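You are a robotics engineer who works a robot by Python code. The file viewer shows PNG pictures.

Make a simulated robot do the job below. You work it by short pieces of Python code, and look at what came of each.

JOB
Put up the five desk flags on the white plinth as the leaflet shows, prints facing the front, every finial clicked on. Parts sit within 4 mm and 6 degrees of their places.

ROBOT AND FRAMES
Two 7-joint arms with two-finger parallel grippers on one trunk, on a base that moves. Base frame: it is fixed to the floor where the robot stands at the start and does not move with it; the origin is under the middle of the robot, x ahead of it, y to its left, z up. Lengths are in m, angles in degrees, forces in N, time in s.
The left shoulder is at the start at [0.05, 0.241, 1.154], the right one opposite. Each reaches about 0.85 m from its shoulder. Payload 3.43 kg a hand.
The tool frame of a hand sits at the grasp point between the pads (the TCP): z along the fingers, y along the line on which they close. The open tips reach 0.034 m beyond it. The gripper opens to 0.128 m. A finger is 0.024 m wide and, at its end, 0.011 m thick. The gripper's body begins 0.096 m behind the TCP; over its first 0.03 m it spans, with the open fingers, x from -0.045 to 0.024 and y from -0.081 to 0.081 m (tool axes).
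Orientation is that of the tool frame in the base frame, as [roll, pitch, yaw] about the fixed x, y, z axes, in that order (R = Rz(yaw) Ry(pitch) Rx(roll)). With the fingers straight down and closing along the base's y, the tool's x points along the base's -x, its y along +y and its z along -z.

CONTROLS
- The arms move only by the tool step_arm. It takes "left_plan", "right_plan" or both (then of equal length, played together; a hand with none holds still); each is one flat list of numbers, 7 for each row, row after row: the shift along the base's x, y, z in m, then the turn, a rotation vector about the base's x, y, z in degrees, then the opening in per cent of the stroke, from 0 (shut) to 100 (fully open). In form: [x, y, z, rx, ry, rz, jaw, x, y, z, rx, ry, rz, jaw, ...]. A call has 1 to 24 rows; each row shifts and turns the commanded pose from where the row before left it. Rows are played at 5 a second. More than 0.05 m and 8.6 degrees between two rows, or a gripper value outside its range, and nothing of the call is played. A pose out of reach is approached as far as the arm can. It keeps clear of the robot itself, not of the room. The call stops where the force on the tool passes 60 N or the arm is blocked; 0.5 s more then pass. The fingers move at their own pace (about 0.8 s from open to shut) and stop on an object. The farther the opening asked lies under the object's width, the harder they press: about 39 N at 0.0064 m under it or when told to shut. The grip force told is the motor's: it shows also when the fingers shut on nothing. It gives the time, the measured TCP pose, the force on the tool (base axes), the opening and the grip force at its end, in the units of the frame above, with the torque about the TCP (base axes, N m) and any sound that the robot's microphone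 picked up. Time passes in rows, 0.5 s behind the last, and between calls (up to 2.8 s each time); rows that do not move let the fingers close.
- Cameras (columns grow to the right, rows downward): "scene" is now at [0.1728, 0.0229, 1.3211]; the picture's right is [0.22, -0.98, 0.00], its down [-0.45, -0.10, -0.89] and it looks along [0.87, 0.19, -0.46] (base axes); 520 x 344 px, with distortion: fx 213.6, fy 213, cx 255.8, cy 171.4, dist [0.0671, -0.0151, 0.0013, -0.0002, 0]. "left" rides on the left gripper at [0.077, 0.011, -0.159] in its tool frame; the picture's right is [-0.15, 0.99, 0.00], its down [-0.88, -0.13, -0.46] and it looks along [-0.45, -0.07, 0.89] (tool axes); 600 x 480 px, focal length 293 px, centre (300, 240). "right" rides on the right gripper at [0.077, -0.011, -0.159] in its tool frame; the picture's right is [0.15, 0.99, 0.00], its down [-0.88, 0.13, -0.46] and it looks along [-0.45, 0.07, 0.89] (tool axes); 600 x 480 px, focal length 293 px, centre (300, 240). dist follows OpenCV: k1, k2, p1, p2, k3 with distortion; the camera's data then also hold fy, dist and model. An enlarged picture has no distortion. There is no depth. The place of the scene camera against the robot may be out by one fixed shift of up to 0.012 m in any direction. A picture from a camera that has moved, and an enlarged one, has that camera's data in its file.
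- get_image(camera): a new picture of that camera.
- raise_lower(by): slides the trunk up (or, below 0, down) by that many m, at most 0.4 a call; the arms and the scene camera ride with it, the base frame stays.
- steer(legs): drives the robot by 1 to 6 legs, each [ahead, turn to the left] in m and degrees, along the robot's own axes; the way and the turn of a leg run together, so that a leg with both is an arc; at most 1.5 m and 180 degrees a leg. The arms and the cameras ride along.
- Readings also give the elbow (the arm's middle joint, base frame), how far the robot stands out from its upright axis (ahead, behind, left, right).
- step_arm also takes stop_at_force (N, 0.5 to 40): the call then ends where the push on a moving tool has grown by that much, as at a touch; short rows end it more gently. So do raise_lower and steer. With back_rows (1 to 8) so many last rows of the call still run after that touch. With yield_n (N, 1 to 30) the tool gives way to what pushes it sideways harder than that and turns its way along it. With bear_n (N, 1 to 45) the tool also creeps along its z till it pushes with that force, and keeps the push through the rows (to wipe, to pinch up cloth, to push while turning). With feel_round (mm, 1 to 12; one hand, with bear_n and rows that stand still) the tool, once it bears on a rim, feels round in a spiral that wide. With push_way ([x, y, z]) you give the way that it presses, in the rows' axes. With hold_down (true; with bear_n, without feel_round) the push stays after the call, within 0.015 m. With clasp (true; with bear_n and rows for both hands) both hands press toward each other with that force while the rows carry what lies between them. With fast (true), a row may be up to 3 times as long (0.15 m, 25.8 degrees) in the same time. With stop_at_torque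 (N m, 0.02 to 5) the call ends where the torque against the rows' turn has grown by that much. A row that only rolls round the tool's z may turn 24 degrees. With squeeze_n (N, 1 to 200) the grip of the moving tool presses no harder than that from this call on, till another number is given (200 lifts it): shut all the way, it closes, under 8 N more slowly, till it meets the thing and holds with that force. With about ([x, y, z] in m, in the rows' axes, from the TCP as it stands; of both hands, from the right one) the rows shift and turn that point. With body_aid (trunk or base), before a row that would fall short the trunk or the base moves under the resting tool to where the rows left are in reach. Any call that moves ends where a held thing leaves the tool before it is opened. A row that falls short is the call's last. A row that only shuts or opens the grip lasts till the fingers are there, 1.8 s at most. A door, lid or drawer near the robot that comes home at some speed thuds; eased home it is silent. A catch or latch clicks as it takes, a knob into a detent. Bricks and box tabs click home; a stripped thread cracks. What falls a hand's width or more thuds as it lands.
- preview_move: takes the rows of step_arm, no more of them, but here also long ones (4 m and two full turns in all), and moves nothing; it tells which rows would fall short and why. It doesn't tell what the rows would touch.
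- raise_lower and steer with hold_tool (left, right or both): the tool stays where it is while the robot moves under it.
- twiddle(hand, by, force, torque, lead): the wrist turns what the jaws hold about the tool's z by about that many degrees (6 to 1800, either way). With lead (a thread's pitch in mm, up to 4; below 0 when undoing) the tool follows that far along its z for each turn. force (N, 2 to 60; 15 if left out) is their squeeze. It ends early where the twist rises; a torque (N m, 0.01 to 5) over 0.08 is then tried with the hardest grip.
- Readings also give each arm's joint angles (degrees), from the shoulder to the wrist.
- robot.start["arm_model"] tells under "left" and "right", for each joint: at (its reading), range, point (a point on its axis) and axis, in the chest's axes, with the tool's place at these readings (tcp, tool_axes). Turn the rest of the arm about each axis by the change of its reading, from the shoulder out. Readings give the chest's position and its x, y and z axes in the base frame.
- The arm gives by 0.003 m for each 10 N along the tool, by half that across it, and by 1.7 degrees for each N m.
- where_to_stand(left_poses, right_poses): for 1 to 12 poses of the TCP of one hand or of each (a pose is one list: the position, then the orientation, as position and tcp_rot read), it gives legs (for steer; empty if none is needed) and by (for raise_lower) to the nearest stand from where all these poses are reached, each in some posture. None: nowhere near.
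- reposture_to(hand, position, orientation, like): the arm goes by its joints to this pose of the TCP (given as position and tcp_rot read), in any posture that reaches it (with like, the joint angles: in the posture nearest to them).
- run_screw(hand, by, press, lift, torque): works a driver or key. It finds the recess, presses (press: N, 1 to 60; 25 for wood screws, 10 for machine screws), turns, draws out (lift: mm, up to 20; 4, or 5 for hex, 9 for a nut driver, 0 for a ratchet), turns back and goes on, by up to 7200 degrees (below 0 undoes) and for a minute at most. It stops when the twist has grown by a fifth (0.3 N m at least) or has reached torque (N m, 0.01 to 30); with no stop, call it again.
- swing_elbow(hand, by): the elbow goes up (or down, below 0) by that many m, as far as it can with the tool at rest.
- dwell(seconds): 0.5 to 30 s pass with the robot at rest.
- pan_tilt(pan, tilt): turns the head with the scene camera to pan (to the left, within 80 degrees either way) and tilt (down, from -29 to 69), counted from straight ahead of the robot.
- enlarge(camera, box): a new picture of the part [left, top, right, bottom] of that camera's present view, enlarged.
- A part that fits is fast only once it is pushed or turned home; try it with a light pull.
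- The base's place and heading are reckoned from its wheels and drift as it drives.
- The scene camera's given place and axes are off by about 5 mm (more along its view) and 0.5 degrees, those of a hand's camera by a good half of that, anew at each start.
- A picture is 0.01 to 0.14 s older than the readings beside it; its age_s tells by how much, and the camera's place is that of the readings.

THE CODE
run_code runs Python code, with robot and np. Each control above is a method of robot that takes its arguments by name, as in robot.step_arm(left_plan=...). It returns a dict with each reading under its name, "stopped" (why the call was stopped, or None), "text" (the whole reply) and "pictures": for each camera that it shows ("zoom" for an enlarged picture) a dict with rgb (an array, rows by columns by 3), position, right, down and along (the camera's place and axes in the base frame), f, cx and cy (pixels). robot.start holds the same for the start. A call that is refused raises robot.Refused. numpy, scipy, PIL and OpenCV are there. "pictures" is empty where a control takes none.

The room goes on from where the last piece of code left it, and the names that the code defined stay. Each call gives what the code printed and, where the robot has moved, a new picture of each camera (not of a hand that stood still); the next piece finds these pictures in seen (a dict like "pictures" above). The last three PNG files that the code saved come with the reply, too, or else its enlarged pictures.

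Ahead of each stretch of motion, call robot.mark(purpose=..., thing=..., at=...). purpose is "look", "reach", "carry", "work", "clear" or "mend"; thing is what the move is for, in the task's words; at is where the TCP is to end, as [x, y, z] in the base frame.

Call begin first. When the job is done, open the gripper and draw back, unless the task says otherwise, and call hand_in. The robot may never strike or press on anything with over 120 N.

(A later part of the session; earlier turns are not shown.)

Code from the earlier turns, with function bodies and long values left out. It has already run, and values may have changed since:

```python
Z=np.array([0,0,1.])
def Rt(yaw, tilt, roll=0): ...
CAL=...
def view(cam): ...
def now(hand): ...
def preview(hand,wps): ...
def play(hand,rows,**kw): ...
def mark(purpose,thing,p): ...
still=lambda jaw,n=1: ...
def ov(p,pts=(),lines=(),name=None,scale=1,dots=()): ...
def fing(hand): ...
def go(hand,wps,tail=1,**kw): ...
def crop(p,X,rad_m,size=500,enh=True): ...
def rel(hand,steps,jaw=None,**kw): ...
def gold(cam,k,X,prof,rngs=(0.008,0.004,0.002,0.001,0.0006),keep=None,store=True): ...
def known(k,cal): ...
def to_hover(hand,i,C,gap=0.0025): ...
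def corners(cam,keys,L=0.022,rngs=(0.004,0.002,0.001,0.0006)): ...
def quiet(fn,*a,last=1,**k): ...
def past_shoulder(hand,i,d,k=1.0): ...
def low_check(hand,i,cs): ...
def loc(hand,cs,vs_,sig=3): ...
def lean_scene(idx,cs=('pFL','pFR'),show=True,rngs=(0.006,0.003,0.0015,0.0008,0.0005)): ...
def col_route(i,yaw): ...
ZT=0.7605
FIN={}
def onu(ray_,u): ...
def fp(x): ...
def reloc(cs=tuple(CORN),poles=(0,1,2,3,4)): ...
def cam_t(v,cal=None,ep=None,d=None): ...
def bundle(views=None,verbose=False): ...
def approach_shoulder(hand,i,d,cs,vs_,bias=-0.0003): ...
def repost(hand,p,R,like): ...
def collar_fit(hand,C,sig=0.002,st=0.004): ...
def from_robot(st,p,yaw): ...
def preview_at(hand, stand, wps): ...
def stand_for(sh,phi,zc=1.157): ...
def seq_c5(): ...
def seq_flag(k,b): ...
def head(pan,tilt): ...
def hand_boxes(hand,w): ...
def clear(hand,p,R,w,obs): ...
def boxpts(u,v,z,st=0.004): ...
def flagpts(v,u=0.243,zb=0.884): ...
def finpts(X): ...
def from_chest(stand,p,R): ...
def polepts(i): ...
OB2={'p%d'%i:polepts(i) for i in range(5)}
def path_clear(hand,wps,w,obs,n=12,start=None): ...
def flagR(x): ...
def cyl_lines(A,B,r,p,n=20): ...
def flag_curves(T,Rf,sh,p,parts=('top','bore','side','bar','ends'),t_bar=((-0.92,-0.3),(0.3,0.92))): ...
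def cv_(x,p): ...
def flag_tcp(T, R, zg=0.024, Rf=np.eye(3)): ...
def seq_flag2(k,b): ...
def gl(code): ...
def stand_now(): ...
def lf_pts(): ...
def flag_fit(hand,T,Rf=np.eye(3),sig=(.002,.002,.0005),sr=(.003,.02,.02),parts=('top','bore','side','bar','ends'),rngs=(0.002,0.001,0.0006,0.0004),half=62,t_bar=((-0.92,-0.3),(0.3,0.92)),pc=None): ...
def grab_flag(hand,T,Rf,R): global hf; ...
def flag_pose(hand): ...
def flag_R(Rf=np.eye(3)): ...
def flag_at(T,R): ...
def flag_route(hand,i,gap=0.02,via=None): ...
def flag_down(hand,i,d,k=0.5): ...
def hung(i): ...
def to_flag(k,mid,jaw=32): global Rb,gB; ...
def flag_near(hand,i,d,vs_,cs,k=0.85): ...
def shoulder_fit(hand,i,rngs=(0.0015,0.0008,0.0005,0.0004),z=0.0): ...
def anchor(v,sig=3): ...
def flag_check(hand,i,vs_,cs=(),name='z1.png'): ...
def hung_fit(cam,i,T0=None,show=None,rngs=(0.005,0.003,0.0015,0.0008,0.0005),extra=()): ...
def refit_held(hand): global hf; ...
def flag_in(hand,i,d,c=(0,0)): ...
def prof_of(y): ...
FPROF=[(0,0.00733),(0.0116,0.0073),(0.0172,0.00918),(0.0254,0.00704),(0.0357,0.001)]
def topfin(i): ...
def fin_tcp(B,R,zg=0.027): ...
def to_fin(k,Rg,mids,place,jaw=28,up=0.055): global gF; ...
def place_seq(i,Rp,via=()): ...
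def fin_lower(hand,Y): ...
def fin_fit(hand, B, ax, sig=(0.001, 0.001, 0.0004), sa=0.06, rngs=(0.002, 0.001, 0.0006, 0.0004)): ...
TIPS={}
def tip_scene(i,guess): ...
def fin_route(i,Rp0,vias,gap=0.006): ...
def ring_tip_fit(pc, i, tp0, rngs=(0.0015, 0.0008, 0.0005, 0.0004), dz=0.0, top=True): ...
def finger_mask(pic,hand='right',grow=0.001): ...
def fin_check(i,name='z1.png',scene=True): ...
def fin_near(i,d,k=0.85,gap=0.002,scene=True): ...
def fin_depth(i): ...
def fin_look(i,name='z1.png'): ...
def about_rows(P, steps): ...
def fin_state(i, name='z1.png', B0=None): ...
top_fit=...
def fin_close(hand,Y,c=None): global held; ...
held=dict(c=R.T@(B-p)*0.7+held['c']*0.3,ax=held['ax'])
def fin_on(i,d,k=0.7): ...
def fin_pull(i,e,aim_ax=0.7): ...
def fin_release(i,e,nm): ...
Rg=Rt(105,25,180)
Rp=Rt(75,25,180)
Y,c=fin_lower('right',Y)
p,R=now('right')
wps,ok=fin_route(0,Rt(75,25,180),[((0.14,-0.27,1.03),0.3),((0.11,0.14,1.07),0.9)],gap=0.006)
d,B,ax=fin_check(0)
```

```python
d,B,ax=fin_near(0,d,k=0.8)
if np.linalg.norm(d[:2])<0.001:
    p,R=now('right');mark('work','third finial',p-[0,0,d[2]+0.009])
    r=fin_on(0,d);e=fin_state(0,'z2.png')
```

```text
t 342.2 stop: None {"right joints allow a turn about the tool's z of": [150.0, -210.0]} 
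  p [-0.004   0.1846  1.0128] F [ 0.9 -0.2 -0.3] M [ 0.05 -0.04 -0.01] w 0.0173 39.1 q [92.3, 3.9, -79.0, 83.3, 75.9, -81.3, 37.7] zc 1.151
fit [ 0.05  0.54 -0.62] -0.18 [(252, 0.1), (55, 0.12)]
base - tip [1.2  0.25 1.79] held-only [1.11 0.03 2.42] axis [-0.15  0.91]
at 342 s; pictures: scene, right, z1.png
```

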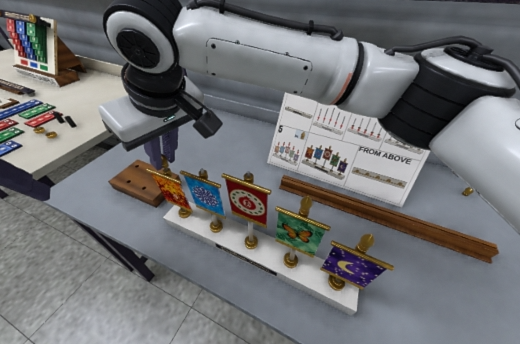

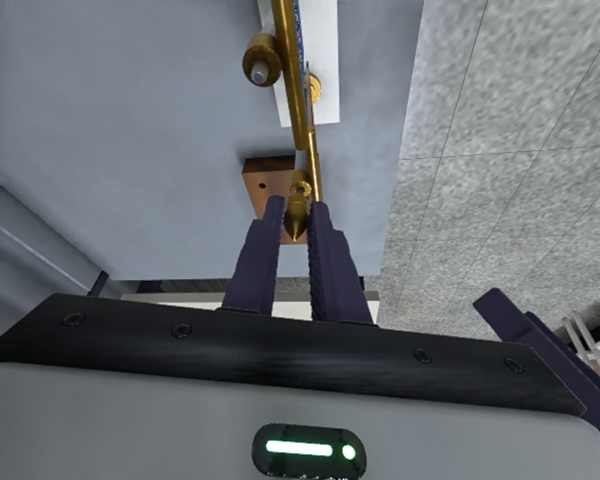

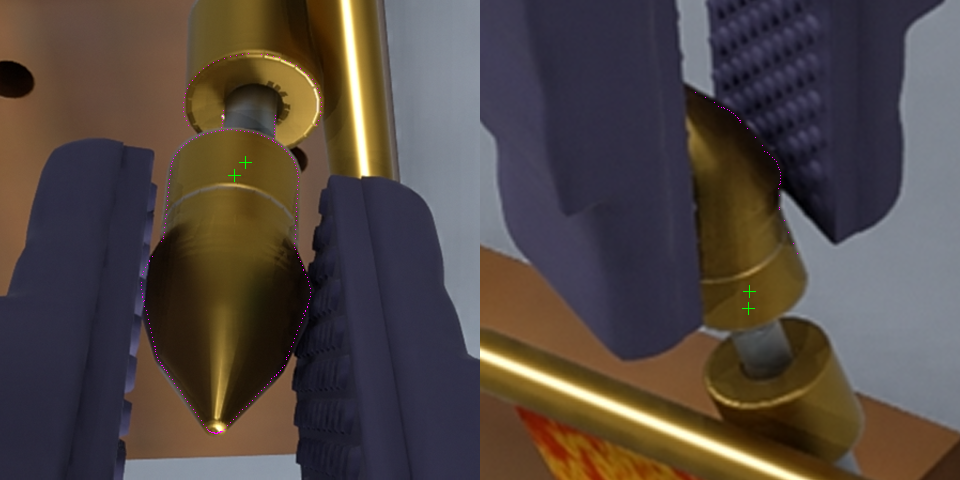

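```python
p,R=now('right');held=dict(c=R.T@(B-p)*0.5+held['c']*0.5,ax=held['ax']);mark('work','third finial',p-[0,0,d[2]+0.009])
r=fin_on(0,d+[0,0,0.0002],k=0.7);e=fin_state(0,'z2.png')
```

```text
t 344.8 stop: stopped in row 10 (right hand): the force on the tool changed by as much as was asked; the commanded pose now lies on the row's line, as far along as the tool got {"right joints allow a turn about the tool's z of": [150.0, -210.0], 'heard': 'snap', 'stopped in row 10 (right hand)': "the force on the tool changed by as much as was asked; the commanded pose now lies on the row's line, as far along as the tool got"} 
  p [-0.005   0.1842  1.0022] F [ 0.7 -0.4  0.1] M [-0.01 -0.07  0.  ] w 0.0173 39.0 q [91.3, 4.0, -79.7, 83.9, 74.9, -80.7, 38.2] zc 1.151
base - tip (FK) [ 0.16 -0.16 -8.53]
HEARD snap
FK base - seat [-1.78 -0.63  0.17] axis [-0.11 -0.02]
at 345 s; pictures: scene, right, z2.png
```

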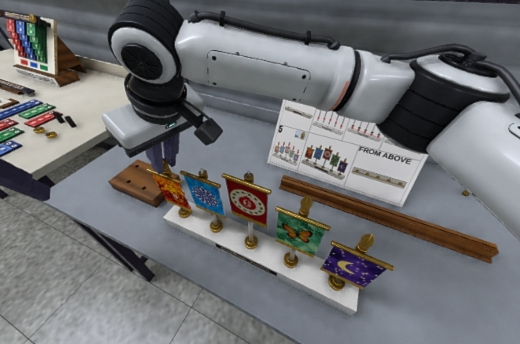

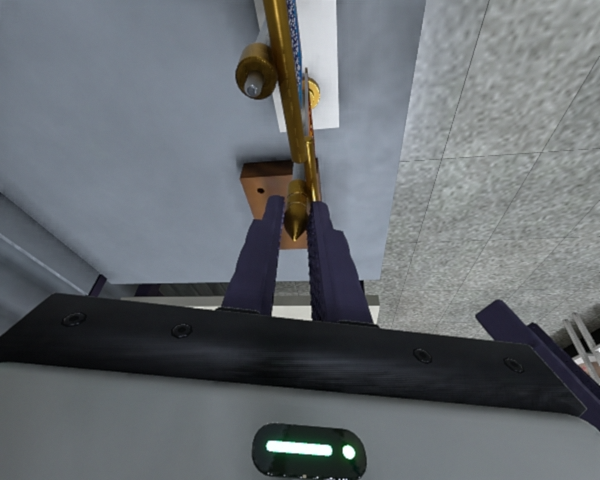

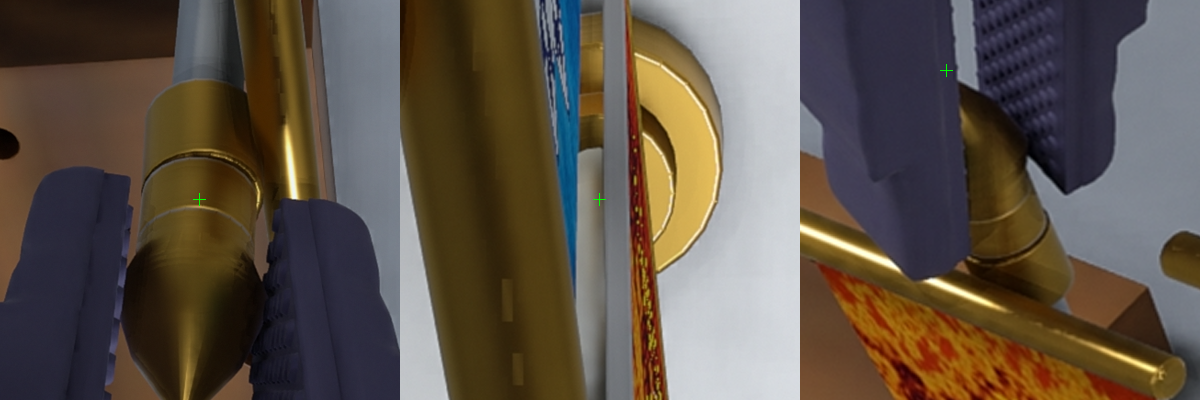

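```python
e=fin_pull(0,e+[0.0002,0.0002,0],aim_ax=0.6)
```

```text
t 345.7 stop: None {'left_mean force': [0.35, 0.0, 0.39], 'right_mean force': [0.54, -0.13, -1.28], "right joints allow a turn about the tool's z of": [140.0, -210.0]} 
  p [-0.0031  0.1849  1.0049] F [ 0.4 -0.7 -3. ] M [-0.08 -0.08 -0.06] w 0.0173 39.0 q [91.3, 4.1, -79.2, 83.3, 75.4, -80.7, 37.5] zc 1.151
FK base - seat [-0.23  0.24  2.83] axis [ 0.4  -0.14]
at 346 s; pictures: scene, z1.png
```

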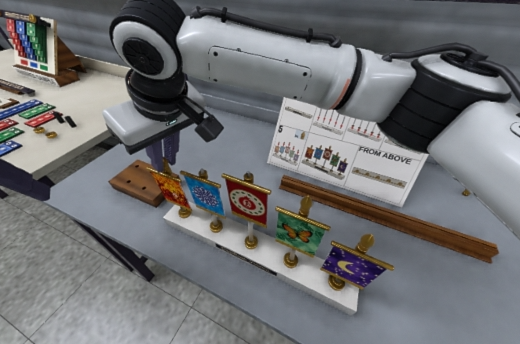

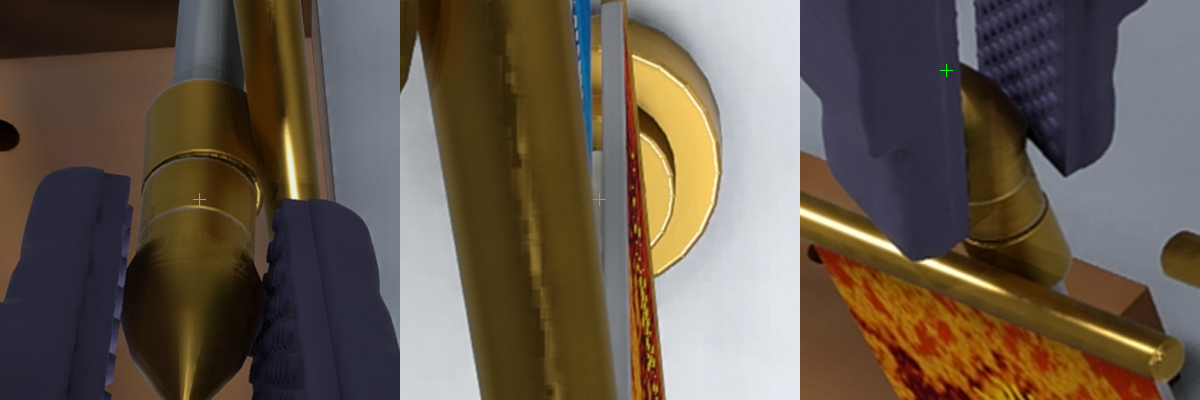

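```python
if fin_release(0,e,'third finial'):
    for yaw,tilt in((35,28),(25,28)):
        Rg=Rt(yaw,tilt,180);Rp=Rt(80,tilt,180)
        wps,ok=to_fin('f5',Rg,[((0.11,0.17,1.07),0.1),((0.27,-0.36,1.04),0.8)],place_seq(1,Rp,[((0.27,-0.36,1.02),Rt(50,tilt,180)),((0.11,0.05,1.09),Rp)]),up=0.045)
    g=fin_tcp(known('V1',CAL)+[0,0,0.014],Rp);print(clear('right',g,Rp,0.036,{k:OB2[k] for k in('top0','p2','hung0','hung2','top3')}))
```

```text
t 346.7 stop: None {"right joints allow a turn about the tool's z of": [150.0, -210.0]} 
  p [-0.0026  0.185   1.0032] F [-0.6  0.3 -0.1] M [-0.11 -0.07  0.02] w 0.0173 39.1 q [91.1, 4.2, -79.3, 83.4, 75.2, -80.5, 37.6] zc 1.151
[0.25 0.33 1.13]
at 347 s; pictures: scene
```

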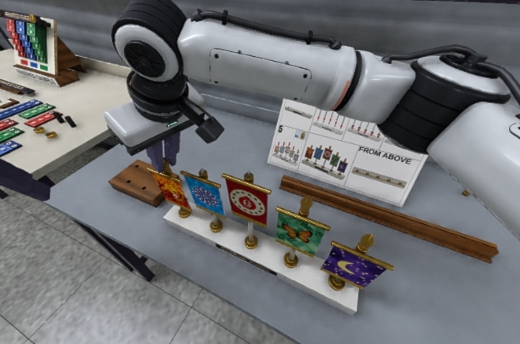

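```python
r=rel('right',[(-0.0002,0,-0.001),(0,0,-0.0008),(0,0,0)],stop_at_force=3)
p,R=now('right');e=p+R@held['c']-known('V0',CAL)-[0,0,0.0143];print((e*1000).round(2))
if e[2]<0.001:
    mark('clear','third finial',p+[0,0,0.045]);r=play('right',still(28,1))
    x_,pc=top_fit('right',0);ov(crop(pc,known('V0',CAL)+[0,0,0.025],0.03,400,False),dots=pc['dots'],name='z1.png');OB2['top0']=topfin(0)
    for yaw,tilt in((35,28),(25,28)):
        Rg=Rt(yaw,tilt,180);Rp=Rt(80,tilt,180)
        wps,ok=to_fin('f5',Rg,[((0.11,0.17,1.07),0.1),((0.27,-0.36,1.04),0.8)],place_seq(1,Rp,[((0.27,-0.36,1.02),Rt(50,tilt,180)),((0.11,0.05,1.09),Rp)]),up=0.045)
    g=fin_tcp(known('V1',CAL)+[0,0,0.014],Rp);print(clear('right',g,Rp,0.036,{k:OB2[k] for k in('top0','p2','hung0','hung2','top3')}))
```

```text
t 347.5 stop: None {"right joints allow a turn about the tool's z of": [150.0, -210.0]} 
  p [-0.0029  0.185   1.0021] F [ 0.5 -1.1  1.3] M [-0.03 -0.12 -0.02] w 0.0173 39.3 q [91.0, 4.1, -79.4, 83.4, 75.0, -80.5, 37.7] zc 1.1511
[0.02 0.34 0.04]
t 348.1 stop: None {'left_mean force': [-0.02, -0.03, -0.03], 'right_mean force': [0.4, -0.36, 0.94], "right joints allow a turn about the tool's z of": [150.0, -210.0]} 
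  p [-0.0041  0.1856  1.0015] F [-0.2  0.1 -0.4] M [-0.01 -0.02  0.  ] w 0.0365 0.0 q [91.0, 4.0, -79.5, 83.5, 74.9, -80.4, 37.9] zc 1.151
right finial 0 off [-0.76  1.95 -0.91] [(182, 0.1)]
every row is in reach
[(0.007, 'top0', 'tip-1', np.float64(0.0)), (0.016, 'top0', 'tip-1', np.float64(0.0)), (0.08, 'top0', 'tip1', np.float64(0.0)), (0.091, 'leaflet', 'tip1', np.float64(0.36)), (0.058, 'f4', 'tip-1', np.float64(0.91)), (0.058, 'f4', 'tip-1', np.float64(0.0))]
every row is in reach
[(0.007, 'top0', 'tip-1', np.float64(0.0)), (0.016, 'top0', 'tip-1', np.float64(0.0)), (0.08, 'top0', 'tip1', np.float64(0.0)), (0.087, 'leaflet', 'tip1', np.float64(0.36)), (0.064, 'f4', 'tip-1', np.float64(0.91)), (0.064, 'f4', 'tip-1', np.float64(0.0))]
{'top0': (0.074, 'tip1'), 'p2': (0.053, 'fin-1'), 'hung0': (0.065, 'tip1'), 'hung2': (0.028, 'fin1'), 'top3': (0.071, 'cam')}
at 348 s; pictures: scene, right, z1.png
```

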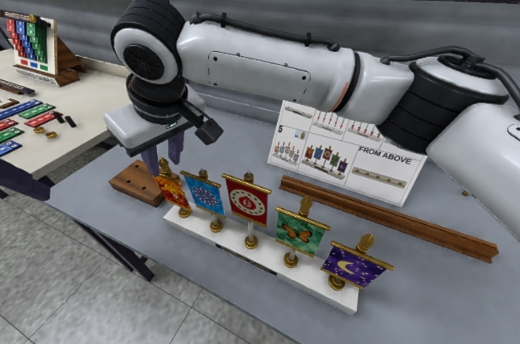

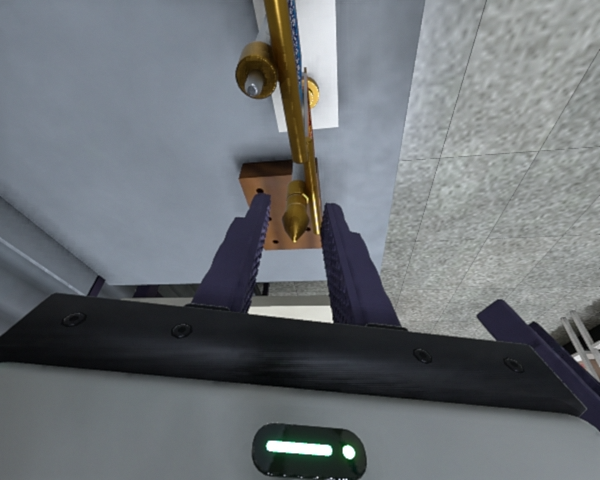

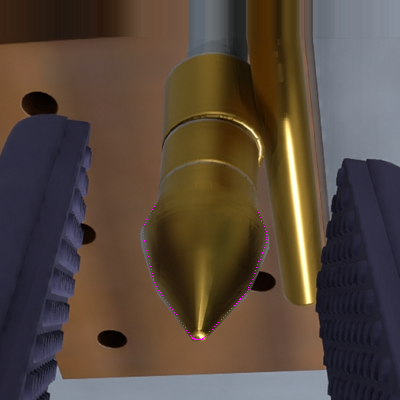

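```python
Rg=Rt(32,28,180);Rp=Rt(80,28,180)
wps,ok=to_fin('f5',Rg,[((0.11,0.17,1.07),0.1),((0.27,-0.36,1.04),0.8)],place_seq(1,Rp,[((0.27,-0.36,1.02),Rt(50,28,180)),((0.11,0.05,1.09),Rp)]),up=0.045)
if ok:
    mark('reach','fourth finial',gF)
    r=go('right',wps,rnd=0.03,tail=2,vmax=0.045)
    Y,pc=gold('right','f5',FIN['f5'],FPROF,store=False)
    ov(crop(pc,Y+[0,0,0.017],0.04,450,False),[Y],fing('right'),dots=pc['dots'],name='z2.png')
    p,R=now('right');print((fin_tcp(Y,R)-p)*1000)
    quiet(lambda:(corners('scene',('pFL','pFR')),anchor(view('scene'),1)),last=1)
    x_,pc=top_fit('scene',0);ov(crop(pc,known('V0',CAL)+[0,0,0.025],0.04,450,False),dots=pc['dots'],name='z1.png')
```

```text
every row is in reach
[(0.007, 'top0', 'tip-1', np.float64(0.0)), (0.016, 'top0', 'tip-1', np.float64(0.0)), (0.08, 'top0', 'tip1', np.float64(0.0)), (0.09, 'leaflet', 'tip1', np.float64(0.36)), (0.06, 'f4', 'tip-1', np.float64(0.91)), (0.06, 'f4', 'tip-1', np.float64(0.0))]
t 353.6 stop: None {"right joints allow a turn about the tool's z of": [200.0, -140.0]} 
  p [ 0.4215 -0.5     0.8697] F [0.5 0.3 0.4] M [-0.01 -0.02 -0.01] w 0.0365 0.1 q [67.9, 79.6, -77.5, 53.4, 106.5, -56.0, -30.9] zc 1.1533
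t 354.7 stop: None {'left_mean force': [0.12, 0.15, 0.1], 'right_mean force': [-0.06, 0.42, 0.08], "right joints allow a turn about the tool's z of": [210.0, -130.0]} 
  p [ 0.4251 -0.5007  0.8184] F [ 0.1  0.6 -0.1] M [0.   0.01 0.01] w 0.0365 0.1 q [60.9, 75.2, -77.3, 47.0, 112.4, -50.4, -36.5] zc 1.1533
  rows 29 err mm [ 1.6  0.6 -1.1] deg [ 0.06  0.46 -0.01]
right f5 [ 0.4345 -0.4938  0.7605] [(255, 0.05)]
[ -1.1717   0.1343 -16.8212]
scene pFR [-0.02 -0.07] (38, 38, 0.02) True
scene finial 0 off [-0.83  0.08 -0.27] [(138, 0.15)]
at 355 s; pictures: scene, right, z2.png, z1.png
```

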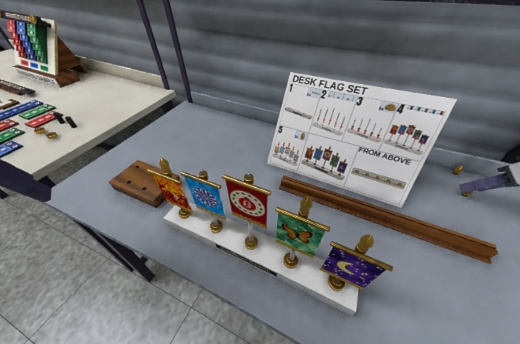

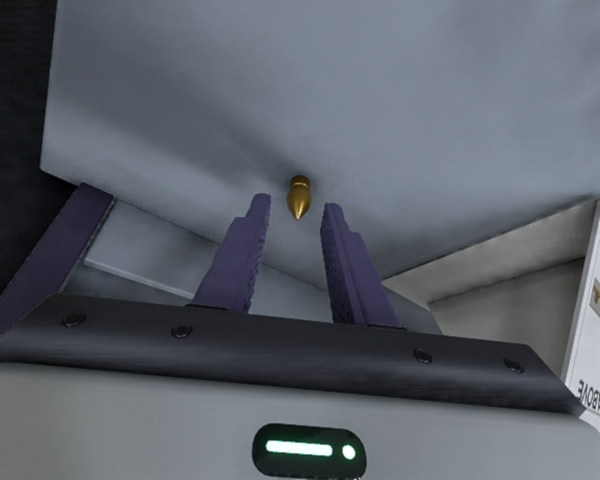

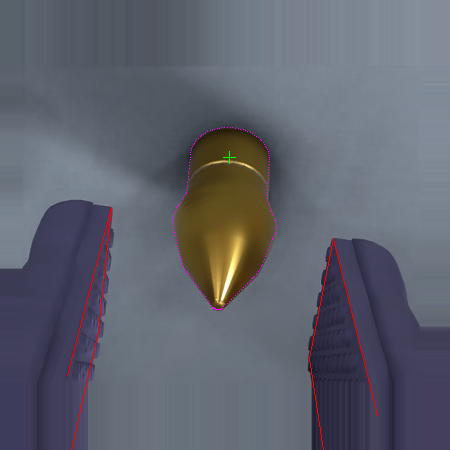

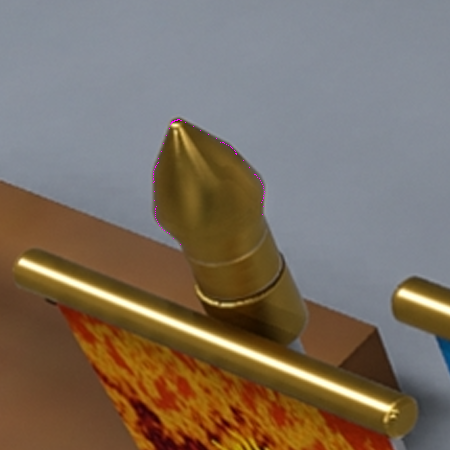

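```python
Y,c=fin_lower('right',Y)
if abs(c[1])<0.0025:
    fin_close('right',Y,c)
    OB2.pop('f5')
    TIPS[1],pc=quiet(tip_scene,1,TIPS[1],last=1)
    wps,ok=fin_route(1,Rt(80,28,180),[((0.26,-0.36,1.03),0.35),((0.11,0.04,1.1),0.9)],gap=0.006)
```

```text
t 355.6 stop: None {"right joints allow a turn about the tool's z of": [210.0, -130.0]} 
  p [ 0.4246 -0.5011  0.8021] F [0.1 0.3 0.1] M [0.01 0.02 0.  ] w 0.0365 0.1 q [58.6, 73.8, -76.9, 45.1, 114.1, -48.9, -38.2] zc 1.1533
right f [ 0.4344 -0.4947  0.7605] [(264, 0.04)]
ridge in tool [ 0.9   0.12 27.02]
t 356.4 stop: None {'left_mean force': [-0.02, -0.19, -0.23], 'right_mean force': [0.24, 0.05, 0.04], "right joints allow a turn about the tool's z of": [210.0, -130.0]} 
  p [ 0.4255 -0.5006  0.8016] F [ 0.1 -1.1  1.1] M [0.01 0.01 0.01] w 0.017 38.9 q [58.7, 73.5, -76.9, 44.7, 114.0, -49.0, -38.3] zc 1.1533
fin fit [-0.3  -0.29 -0.18] [-0.39 -0.09] [(252, 0.07)]
ridge in tool [ 1.98 -0.12 26.12] axis [-0.39 -0.09]
tip 1 [-0.71 -0.2   0.  ]
every row is in reach
[(0.06, 'f4', 'tip-1', np.float64(0.0)), (0.073, 'f4', 'tip-1', np.float64(0.0)), (0.09, 'p2', 'fin1', np.float64(1.0)), (0.052, 'hung2', 'tip1', np.float64(0.73)), (0.022, 'hung1', 'tip-1', np.float64(1.0))]
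at 356 s; pictures: scene, right, z2.png
```

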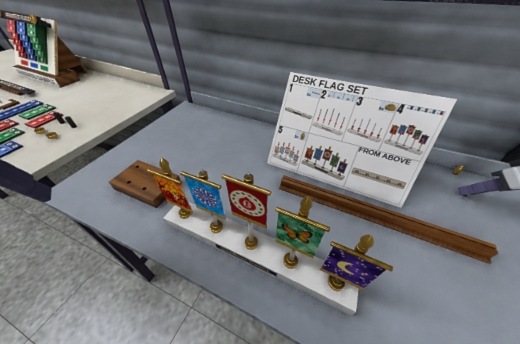

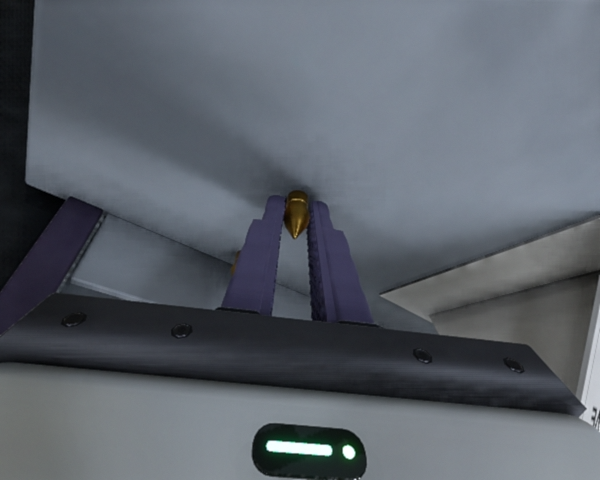

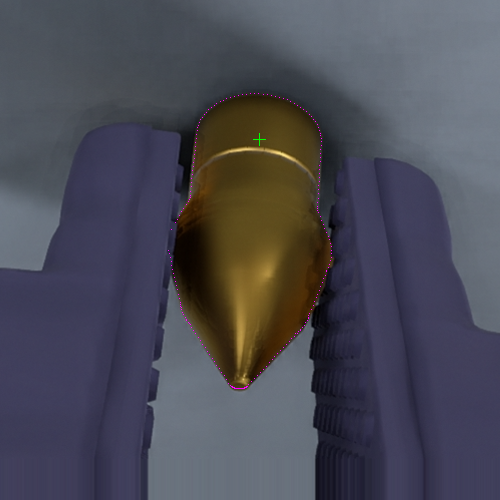

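```python
p,R=now('right');held['ax']=R.T@Z
wps,ok=fin_route(1,Rt(80,28,180),[((0.26,-0.36,1.03),0.35),((0.11,0.04,1.1),0.9)],gap=0.006)
mark('carry','fourth finial',wps[-1][0]-[0,0,0.015])
r=go('right',wps,tail=2,vmax=0.045,vend=0.003,rnd=0.04)
d,B,ax=fin_check(1)
```

```text
every row is in reach
[(0.06, 'f4', 'tip-1', np.float64(0.0)), (0.073, 'f4', 'tip-1', np.float64(0.0)), (0.09, 'p2', 'fin1', np.float64(1.0)), (0.052, 'hung2', 'tip1', np.float64(0.73)), (0.022, 'hung1', 'tip-1', np.float64(1.0))]
t 361.7 stop: None {"right joints allow a turn about the tool's z of": [140.0, -210.0]} 
  p [-0.0046  0.0887  1.0546] F [ 0.2 -0.1 -0.6] M [-0.04  0.01  0.  ] w 0.017 39.2 q [93.5, 21.2, -73.1, 106.7, 81.2, -84.8, 39.0] zc 1.1524
t 362.3 stop: None {'left_mean force': [-0.21, 0.02, 0.11], 'right_mean force': [0.29, -0.37, -0.12], "right joints allow a turn about the tool's z of": [140.0, -210.0]} 
  p [-0.0047  0.0883  1.051 ] F [ 0.4  1.  -0.2] M [ 0.01  0.02 -0.03] w 0.017 39.1 q [93.1, 21.3, -73.3, 106.9, 80.9, -84.6, 39.0] zc 1.1524
  rows 27 err mm [-2.2  0.6 -0.2] deg [-0.01  0.12 -0.  ]
tip/ring [ 0.52 -0.5 ] [(65, 68, 0.067)]
scene pFR [-0.01 -0.05] (38, 38, 0.02) True
fit [ 0.05  0.54 -0.6 ] -0.21 [(236, 0.1), (32, 0.05)]
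base - tip [-2.73  1.24  5.22] held-only [-2.77  1.08  5.82] axis [0.14 1.28]
at 362 s; pictures: scene, right, z1.png
```

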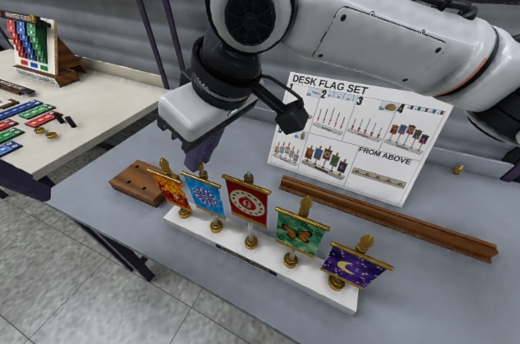

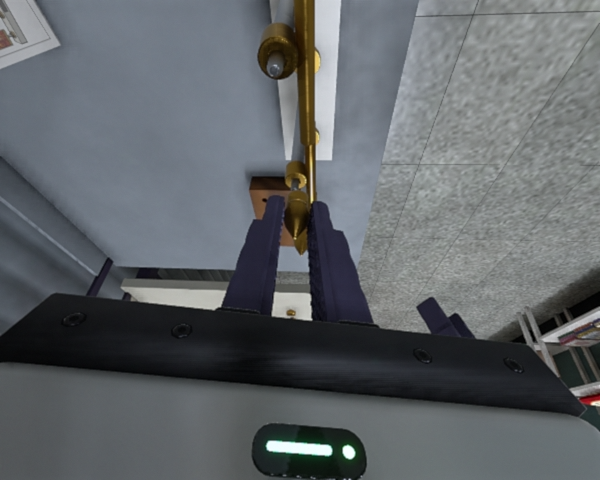

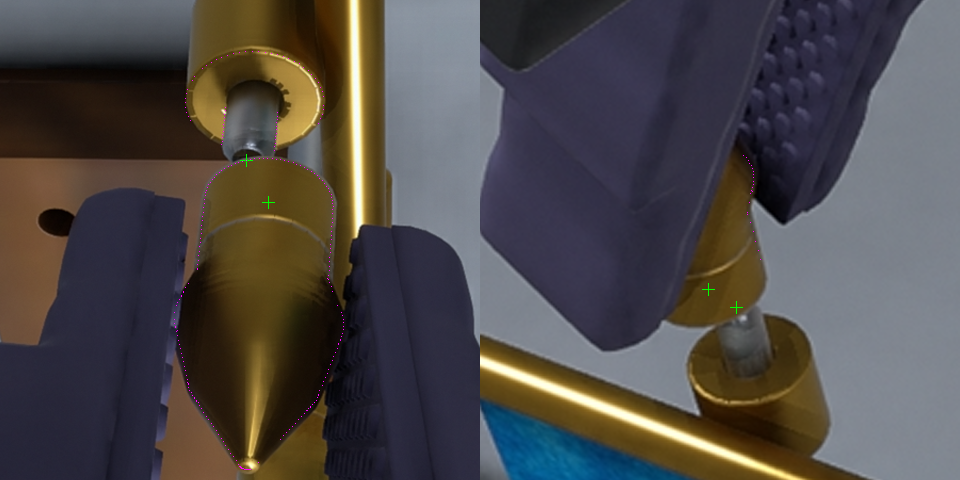

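```python
d,B,ax=fin_near(1,d+[0,0,0.0002],k=0.62)
p,R=now('right');held=dict(c=R.T@(B-p)*0.5+held['c']*0.5,ax=held['ax'])
if np.linalg.norm(d[:2])<0.0011:
    mark('work','fourth finial',p-[0,0,d[2]+0.009])
    r=fin_on(1,d,k=0.6);e=fin_state(1,'z2.png')
```

```text
t 363.0 stop: None {"right joints allow a turn about the tool's z of": [140.0, -210.0]} 
  p [-0.0027  0.0869  1.0476] F [ 0.3 -0.7  0.1] M [-0.02  0.01  0.01] w 0.017 38.8 q [92.7, 21.8, -73.5, 107.3, 80.5, -84.3, 38.9] zc 1.1524
fit [-0.09 -0.24  0.03] -0.18 [(245, 0.12), (32, 0.12)]
base - tip [-1.41 -0.6   2.48] held-only [-1.37 -0.35  2.45] axis [-0.09 -0.01]
at 363 s; pictures: scene, right, z1.png
```

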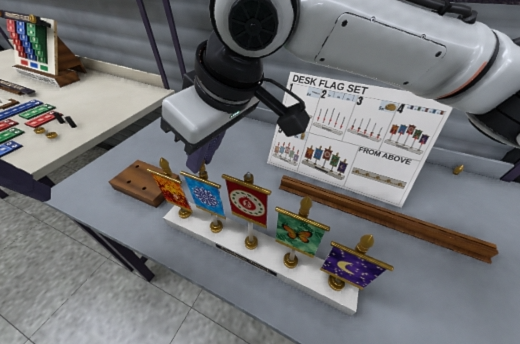

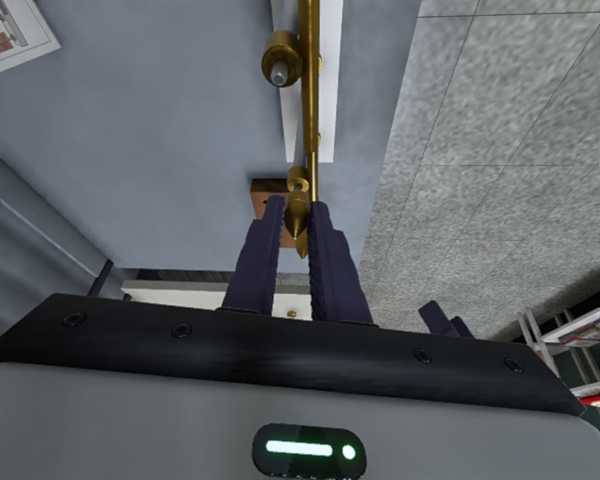

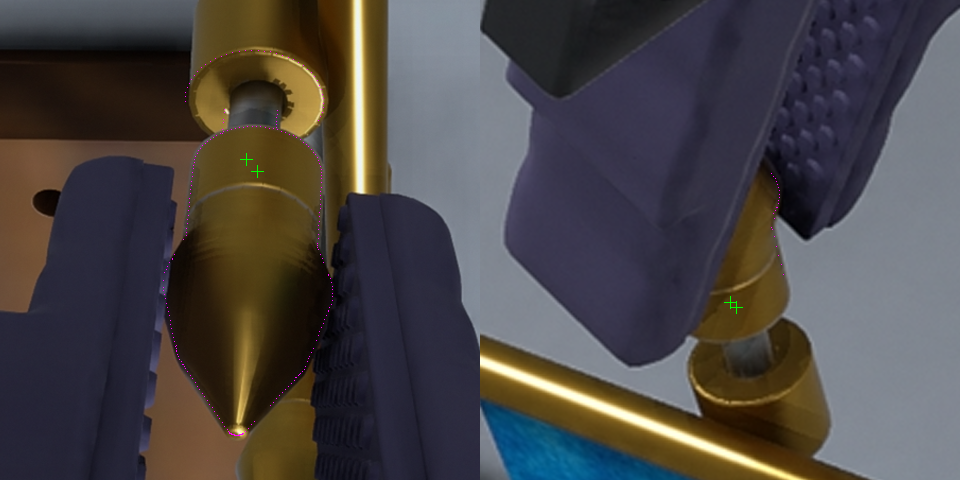

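```python
mark('work','fourth finial',p-[0,0,d[2]+0.009])
r=fin_on(1,np.array([-0.0011,-0.00045,d[2]]),k=0.7);e=fin_state(1,'z2.png')
```

```text
t 365.1 stop: stopped in row 8 (right hand): the force on the tool changed by as much as was asked; the commanded pose now lies on the row's line, as far along as the tool got {"right joints allow a turn about the tool's z of": [140.0, -210.0], 'heard': 'snap', 'stopped in row 8 (right hand)': "the force on the tool changed by as much as was asked; the commanded pose now lies on the row's line, as far along as the tool got"} 
  p [-0.0034  0.0869  1.0367] F [-0.9 -0.1  0.2] M [ 0.03 -0.01 -0.01] w 0.017 38.6 q [92.2, 22.1, -74.6, 107.9, 79.8, -83.2, 39.1] zc 1.1505
base - tip (FK) [-0.94 -0.91 -8.41]
HEARD snap
FK base - seat [-1.65 -1.11  0.29] axis [ 0.05 -0.02]
at 365 s; pictures: scene, right, z2.png
```

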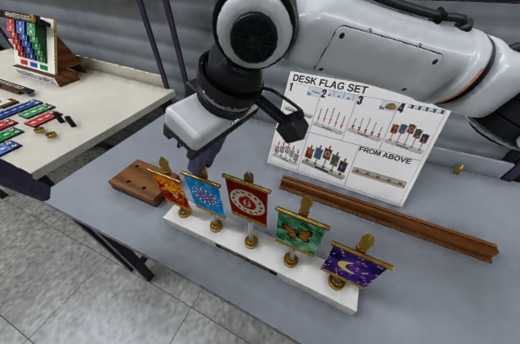

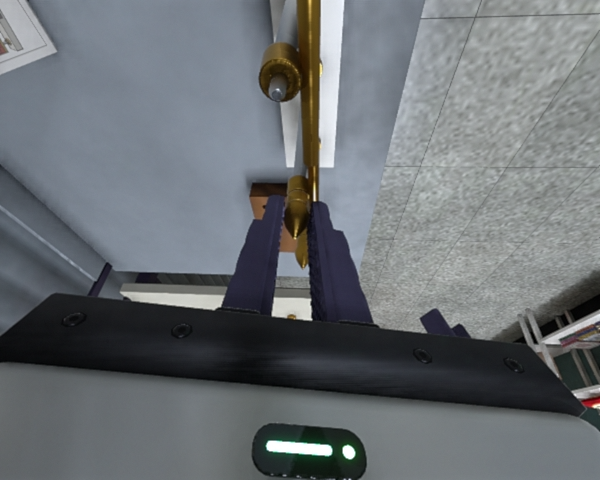

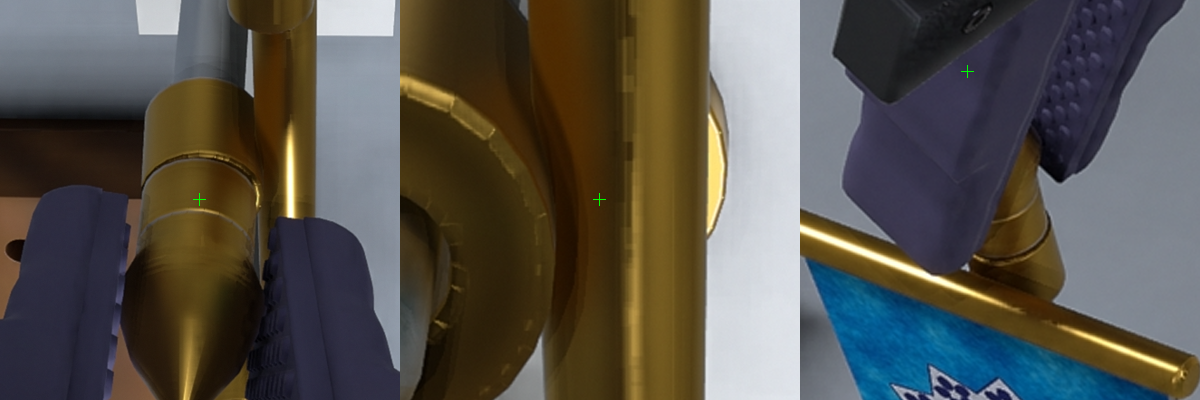

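```python
e=fin_pull(1,e+[0,0.0002,0],aim_ax=0.7)
```

```text
t 366.0 stop: None {'left_mean force': [-0.32, -0.14, 0.02], 'right_mean force': [0.7, 0.43, -1.35], "right joints allow a turn about the tool's z of": [140.0, -210.0]} 
  p [-0.0005  0.0875  1.0399] F [-0.1 -0.8 -0.4] M [-0.01 -0.1   0.  ] w 0.017 38.7 q [92.2, 22.3, -74.1, 107.2, 80.4, -83.2, 38.5] zc 1.1505
FK base - seat [ 0.96 -0.38  3.48] axis [ 0.58 -0.18]
at 366 s; pictures: scene, right, z1.png
```

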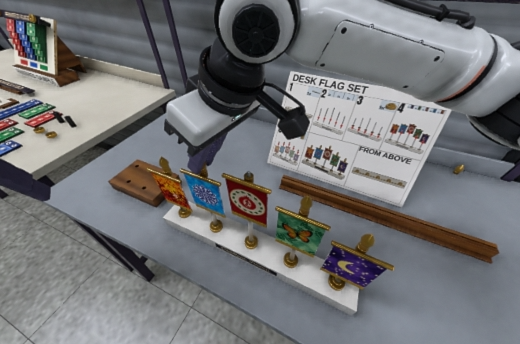

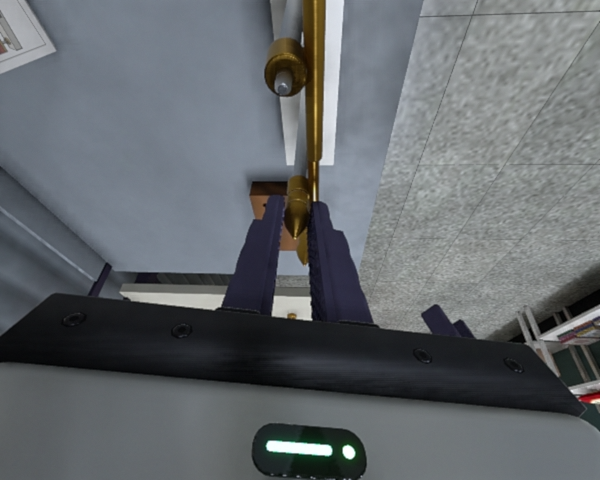

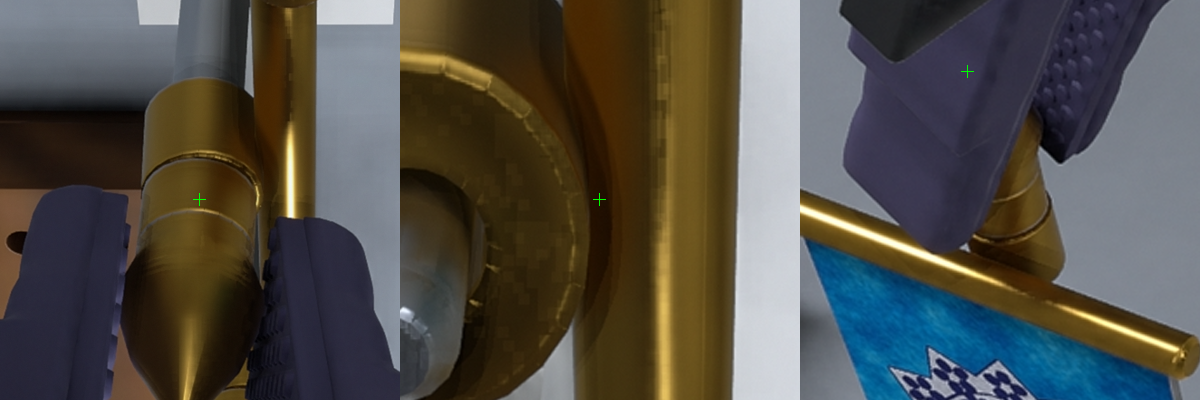

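```python
def fin_release(i,e,nm):
    h=e[2]+0.0012
    r=rel('right',[(-e[0]*0.7,-e[1]*0.5,-h*0.45),(0,0,-h*0.3),(0,0,-h*0.25),(0,0,0)],stop_at_force=3)
    p,R=now('right');e=p+R@held['c']-known('V%d'%i,CAL)-[0,0,0.0143];print((e*1000).round(2))
    if e[2]<0.001:
        mark('clear',nm,p+[0,0,0.045]);r=play('right',still(28,1))
        x_,pc=top_fit('right',i);ov(crop(pc,known('V%d'%i,CAL)+[0,0,0.025],0.03,400,False),dots=pc['dots'],name='z1.png');OB2['top%d'%i]=topfin(i);return True
    return False
OB2['rail']=boxpts((0.565,0.58),(-0.6,0.2),(ZT,0.81),0.006);OB2['post']=boxpts((0.565,0.6),(-0.635,-0.6),(ZT,1.3),0.01);OB2['sign']=boxpts((0.565,0.58),(-0.62,0.3),(1.13,1.3),0.02)
OB2['easel']=boxpts((0.38,0.52),(-0.30,-0.28),(ZT,0.97),0.01)
if fin_release(1,e,'fourth finial'):
    for yaw,tilt in((0,42),(5,45)):
        Rg=Rt(yaw,tilt,180);Rp=Rt(110,tilt,180)
        wps,ok=to_fin('f4',Rg,[((0.11,0.07,1.11),0.1),((0.33,-0.40,1.04),0.8)],place_seq(2,Rp,[((0.33,-0.40,1.03),Rt(35,tilt,180)),((0.11,-0.05,1.13),Rp)]),up=0.045)
    g=fin_tcp(known('V2',CAL)+[0,0,0.014],Rp);print(clear('right',g,Rp,0.036,{k:OB2[k] for k in('top1','top3','top4','hung2','hung3','leaflet')}))
```

```text
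t 367.4 stop: stopped in row 4 (right hand): the force on the tool changed by as much as was asked; the commanded pose now lies on the row's line, as far along as the tool got {"right joints allow a turn about the tool's z of": [140.0, -210.0], 'stopped in row 4 (right hand)': "the force on the tool changed by as much as was asked; the commanded pose now lies on the row's line, as far along as the tool got"} 
  p [-0.0015  0.0875  1.037 ] F [ 0.4 -1.1 -0.3] M [-0.03 -0.13 -0.01] w 0.017 39.2 q [91.9, 22.3, -74.3, 107.5, 80.0, -83.0, 38.7] zc 1.1505
[-0.05 -0.4   0.6 ]
t 368.2 stop: None {'left_mean force': [0.05, -0.04, 0.14], 'right_mean force': [0.48, -0.16, 0.15], "right joints allow a turn about the tool's z of": [140.0, -210.0]} 
  p [-0.0015  0.0876  1.037 ] F [0.6 0.2 0.3] M [-0.01  0.    0.  ] w 0.0365 0.1 q [91.9, 22.3, -74.3, 107.5, 80.0, -83.0, 38.7] zc 1.1505
right finial 1 off [-0.11  1.21 -0.98] [(178, 0.1)]
every row is in reach
[(0.009, 'top1', 'tip1', np.float64(0.0)), (0.018, 'top1', 'tip-1', np.float64(0.0)), (0.079, 'easel', 'tip1', np.float64(0.91)), (0.061, 'rail', 'tip1', np.float64(1.0)), (0.024, 'rail', 'tip1', np.float64(0.82)), (0.024, 'rail', 'tip1', np.float64(0.0))]
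every row is in reach
[(0.009, 'top1', 'tip1', np.float64(0.0)), (0.018, 'top1', 'tip-1', np.float64(0.0)), (0.08, 'easel', 'tip1', np.float64(0.91)), (0.058, 'rail', 'tip-1', np.float64(1.0)), (0.021, 'rail', 'tip-1', np.float64(0.82)), (0.021, 'rail', 'tip-1', np.float64(0.0))]
{'top1': (0.07, 'tip-1'), 'top3': (0.053, 'fin1'), 'top4': (0.095, 'cam'), 'hung2': (0.007, 'tip1'), 'hung3': (0.059, 'tip1'), 'leaflet': (0.311, 'cam')}
at 368 s; pictures: scene, right, z1.png
```

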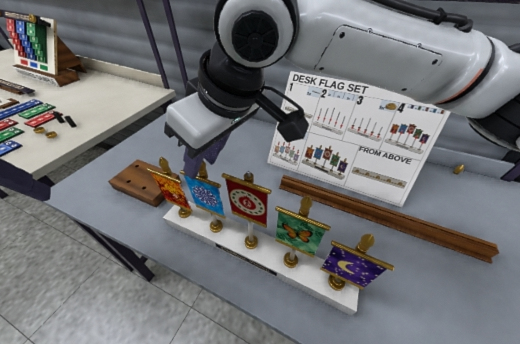

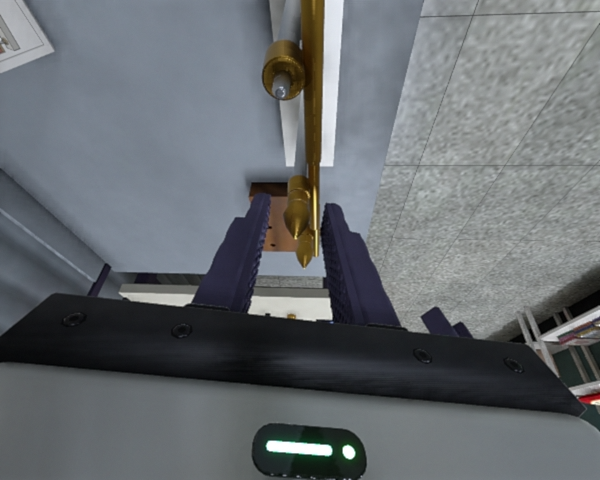

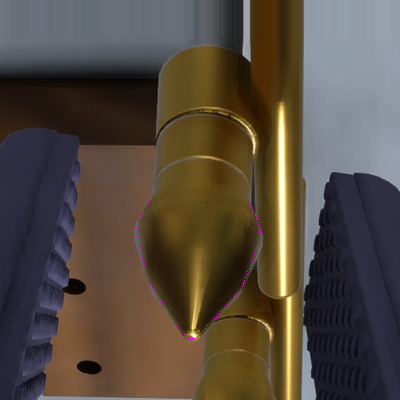

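```python
Rg=Rt(0,42,180);Rp=Rt(110,42,180)
wps,ok=to_fin('f4',Rg,[((0.11,0.07,1.11),0.1),((0.32,-0.41,1.03),0.8)],place_seq(2,Rp,[((0.33,-0.40,1.03),Rt(35,42,180)),((0.11,-0.05,1.13),Rp)]),up=0.045)
wps[-2]=(gF+[-0.04,0,0.085],Rg,28);wps[-1]=(gF+[-0.007,0,0.018],Rg)
t=preview('right',wps+[(gF,Rg)]);print(t,path_clear('right',wps,0.037,{j:OB2[j] for j in OB2 if j!='f4'}))
if t.startswith('every'):
    mark('reach','fifth finial',gF)
    r=go('right',wps,rnd=0.03,tail=2,vmax=0.045)
    Y,pc=gold('right','f4',FIN['f4'],FPROF,store=False)
    ov(crop(pc,Y+[0,0,0.017],0.05,450,False),[Y],fing('right')+[[(0.565,-0.55,ZT),(0.565,-0.42,ZT)]],dots=pc['dots'],name='z2.png')
    p,R=now('right');print((fin_tcp(Y,R)-p)*1000)
    quiet(lambda:(corners('scene',('pFL','pFR')),anchor(view('scene'),1)),last=1)
    x_,pc=top_fit('scene',1);ov(crop(pc,known('V1',CAL)+[0,0,0.025],0.04,450,False),dots=pc['dots'],name='z1.png')
```

```text
every row is in reach
[(0.009, 'top1', 'tip1', np.float64(0.0)), (0.018, 'top1', 'tip-1', np.float64(0.0)), (0.082, 'easel', 'tip1', np.float64(0.91)), (0.061, 'rail', 'tip1', np.float64(1.0)), (0.024, 'rail', 'tip1', np.float64(0.82)), (0.024, 'rail', 'tip1', np.float64(0.0))]
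every row is in reach [(0.008, 'top1', 'tip1', np.float64(0.0)), (0.017, 'top1', 'tip-1', np.float64(0.0)), (0.082, 'easel', 'tip1', np.float64(0.91)), (0.085, 'rail', 'tip1', np.float64(1.0)), (0.031, 'rail', 'tip1', np.float64(1.0))]
t 373.5 stop: None {"right joints allow a turn about the tool's z of": [140.0, -200.0]} 
  p [ 0.4992 -0.4844  0.8223] F [-0.3 -0.4  0.2] M [-0.03  0.01 -0.01] w 0.0365 0.0 q [64.5, 69.0, -84.5, 50.4, 76.9, -30.2, 25.5] zc 1.1521
t 374.1 stop: None {'left_mean force': [0.54, 0.1, 0.22], 'right_mean force': [-0.34, 0.05, -0.25], "right joints allow a turn about the tool's z of": [150.0, -200.0]} 
  p [ 0.5026 -0.4839  0.8147] F [ 0.6  0.2 -0.2] M [-0.02 -0.   -0.01] w 0.0365 0.1 q [63.7, 67.3, -84.1, 47.6, 78.5, -29.5, 23.5] zc 1.1521
  rows 27 err mm [ 0.1 -0.7 -1.1] deg [-0.25  0.12  0.22]
right f4 [ 0.5251 -0.4845  0.7605] [(270, 0.11)]
[  4.4123  -0.6015 -16.86  ]
scene pFR [-0.04 -0.01] (38, 38, 0.02) True
scene finial 1 off [-0.16  0.42 -0.29] [(142, 0.12)]
at 374 s; pictures: scene, right, z2.png, z1.png
```

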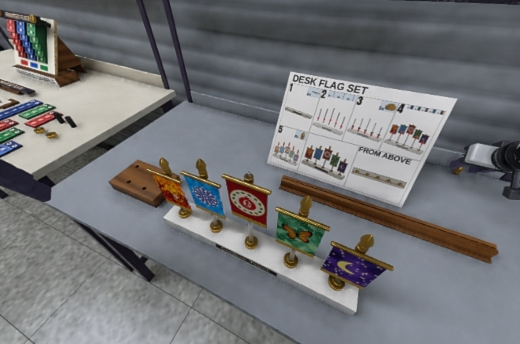

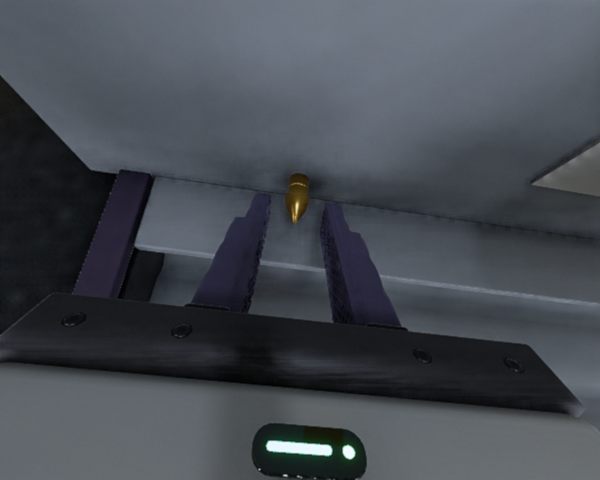

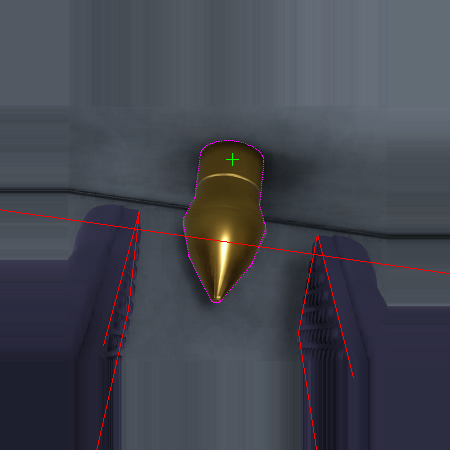

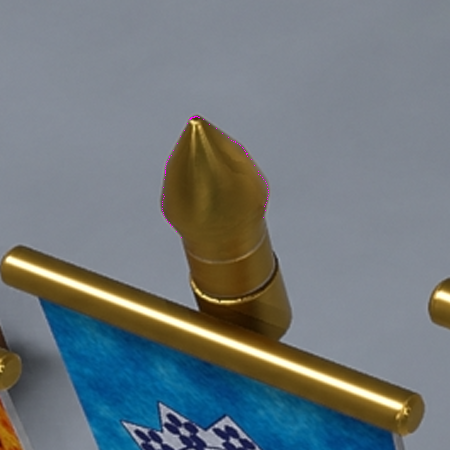

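```python
p,R=now('right');Ya=Y+[0.0011,0,-0.0005];d=fin_tcp(Ya,R)-p
r=rel('right',[(d[0]*.5,d[1]*.7,d[2]*.3),(d[0]*.3,d[1]*.3,d[2]*.3),(d[0]*.2,0,d[2]*.25),(0,0,d[2]*.15),(0,0,0)],stop_at_force=3)
B,ax,pc=fin_fit('right',Ya,Z,sig=(.003,.002,.001),sa=0.003,rngs=(0.003,0.0015,0.0008,0.0005));p,R=now('right')
c=R.T@(B+[0,0,0.0172]-p);print(B,(c*1000).round(2))
ov(crop(pc,B+[0,0,0.017],0.03,450,False),[B],fing('right'),dots=pc['dots'],name='z2.png')
```

```text
t 375.4 stop: None {"right joints allow a turn about the tool's z of": [150.0, -190.0]} 
  p [ 0.5086 -0.4842  0.7974] F [-0.2  0.5 -0.1] M [0.02 0.01 0.01] w 0.0365 0.1 q [61.6, 63.7, -82.8, 41.4, 82.5, -27.7, 18.4] zc 1.1521
fin fit [ 0.25  0.03 -0.14] [-0.02  0.06] [(280, 0.04)]
[ 0.5264 -0.4845  0.7599] [ 0.26 -0.25 27.05]
at 375 s; pictures: scene, right, z2.png
```

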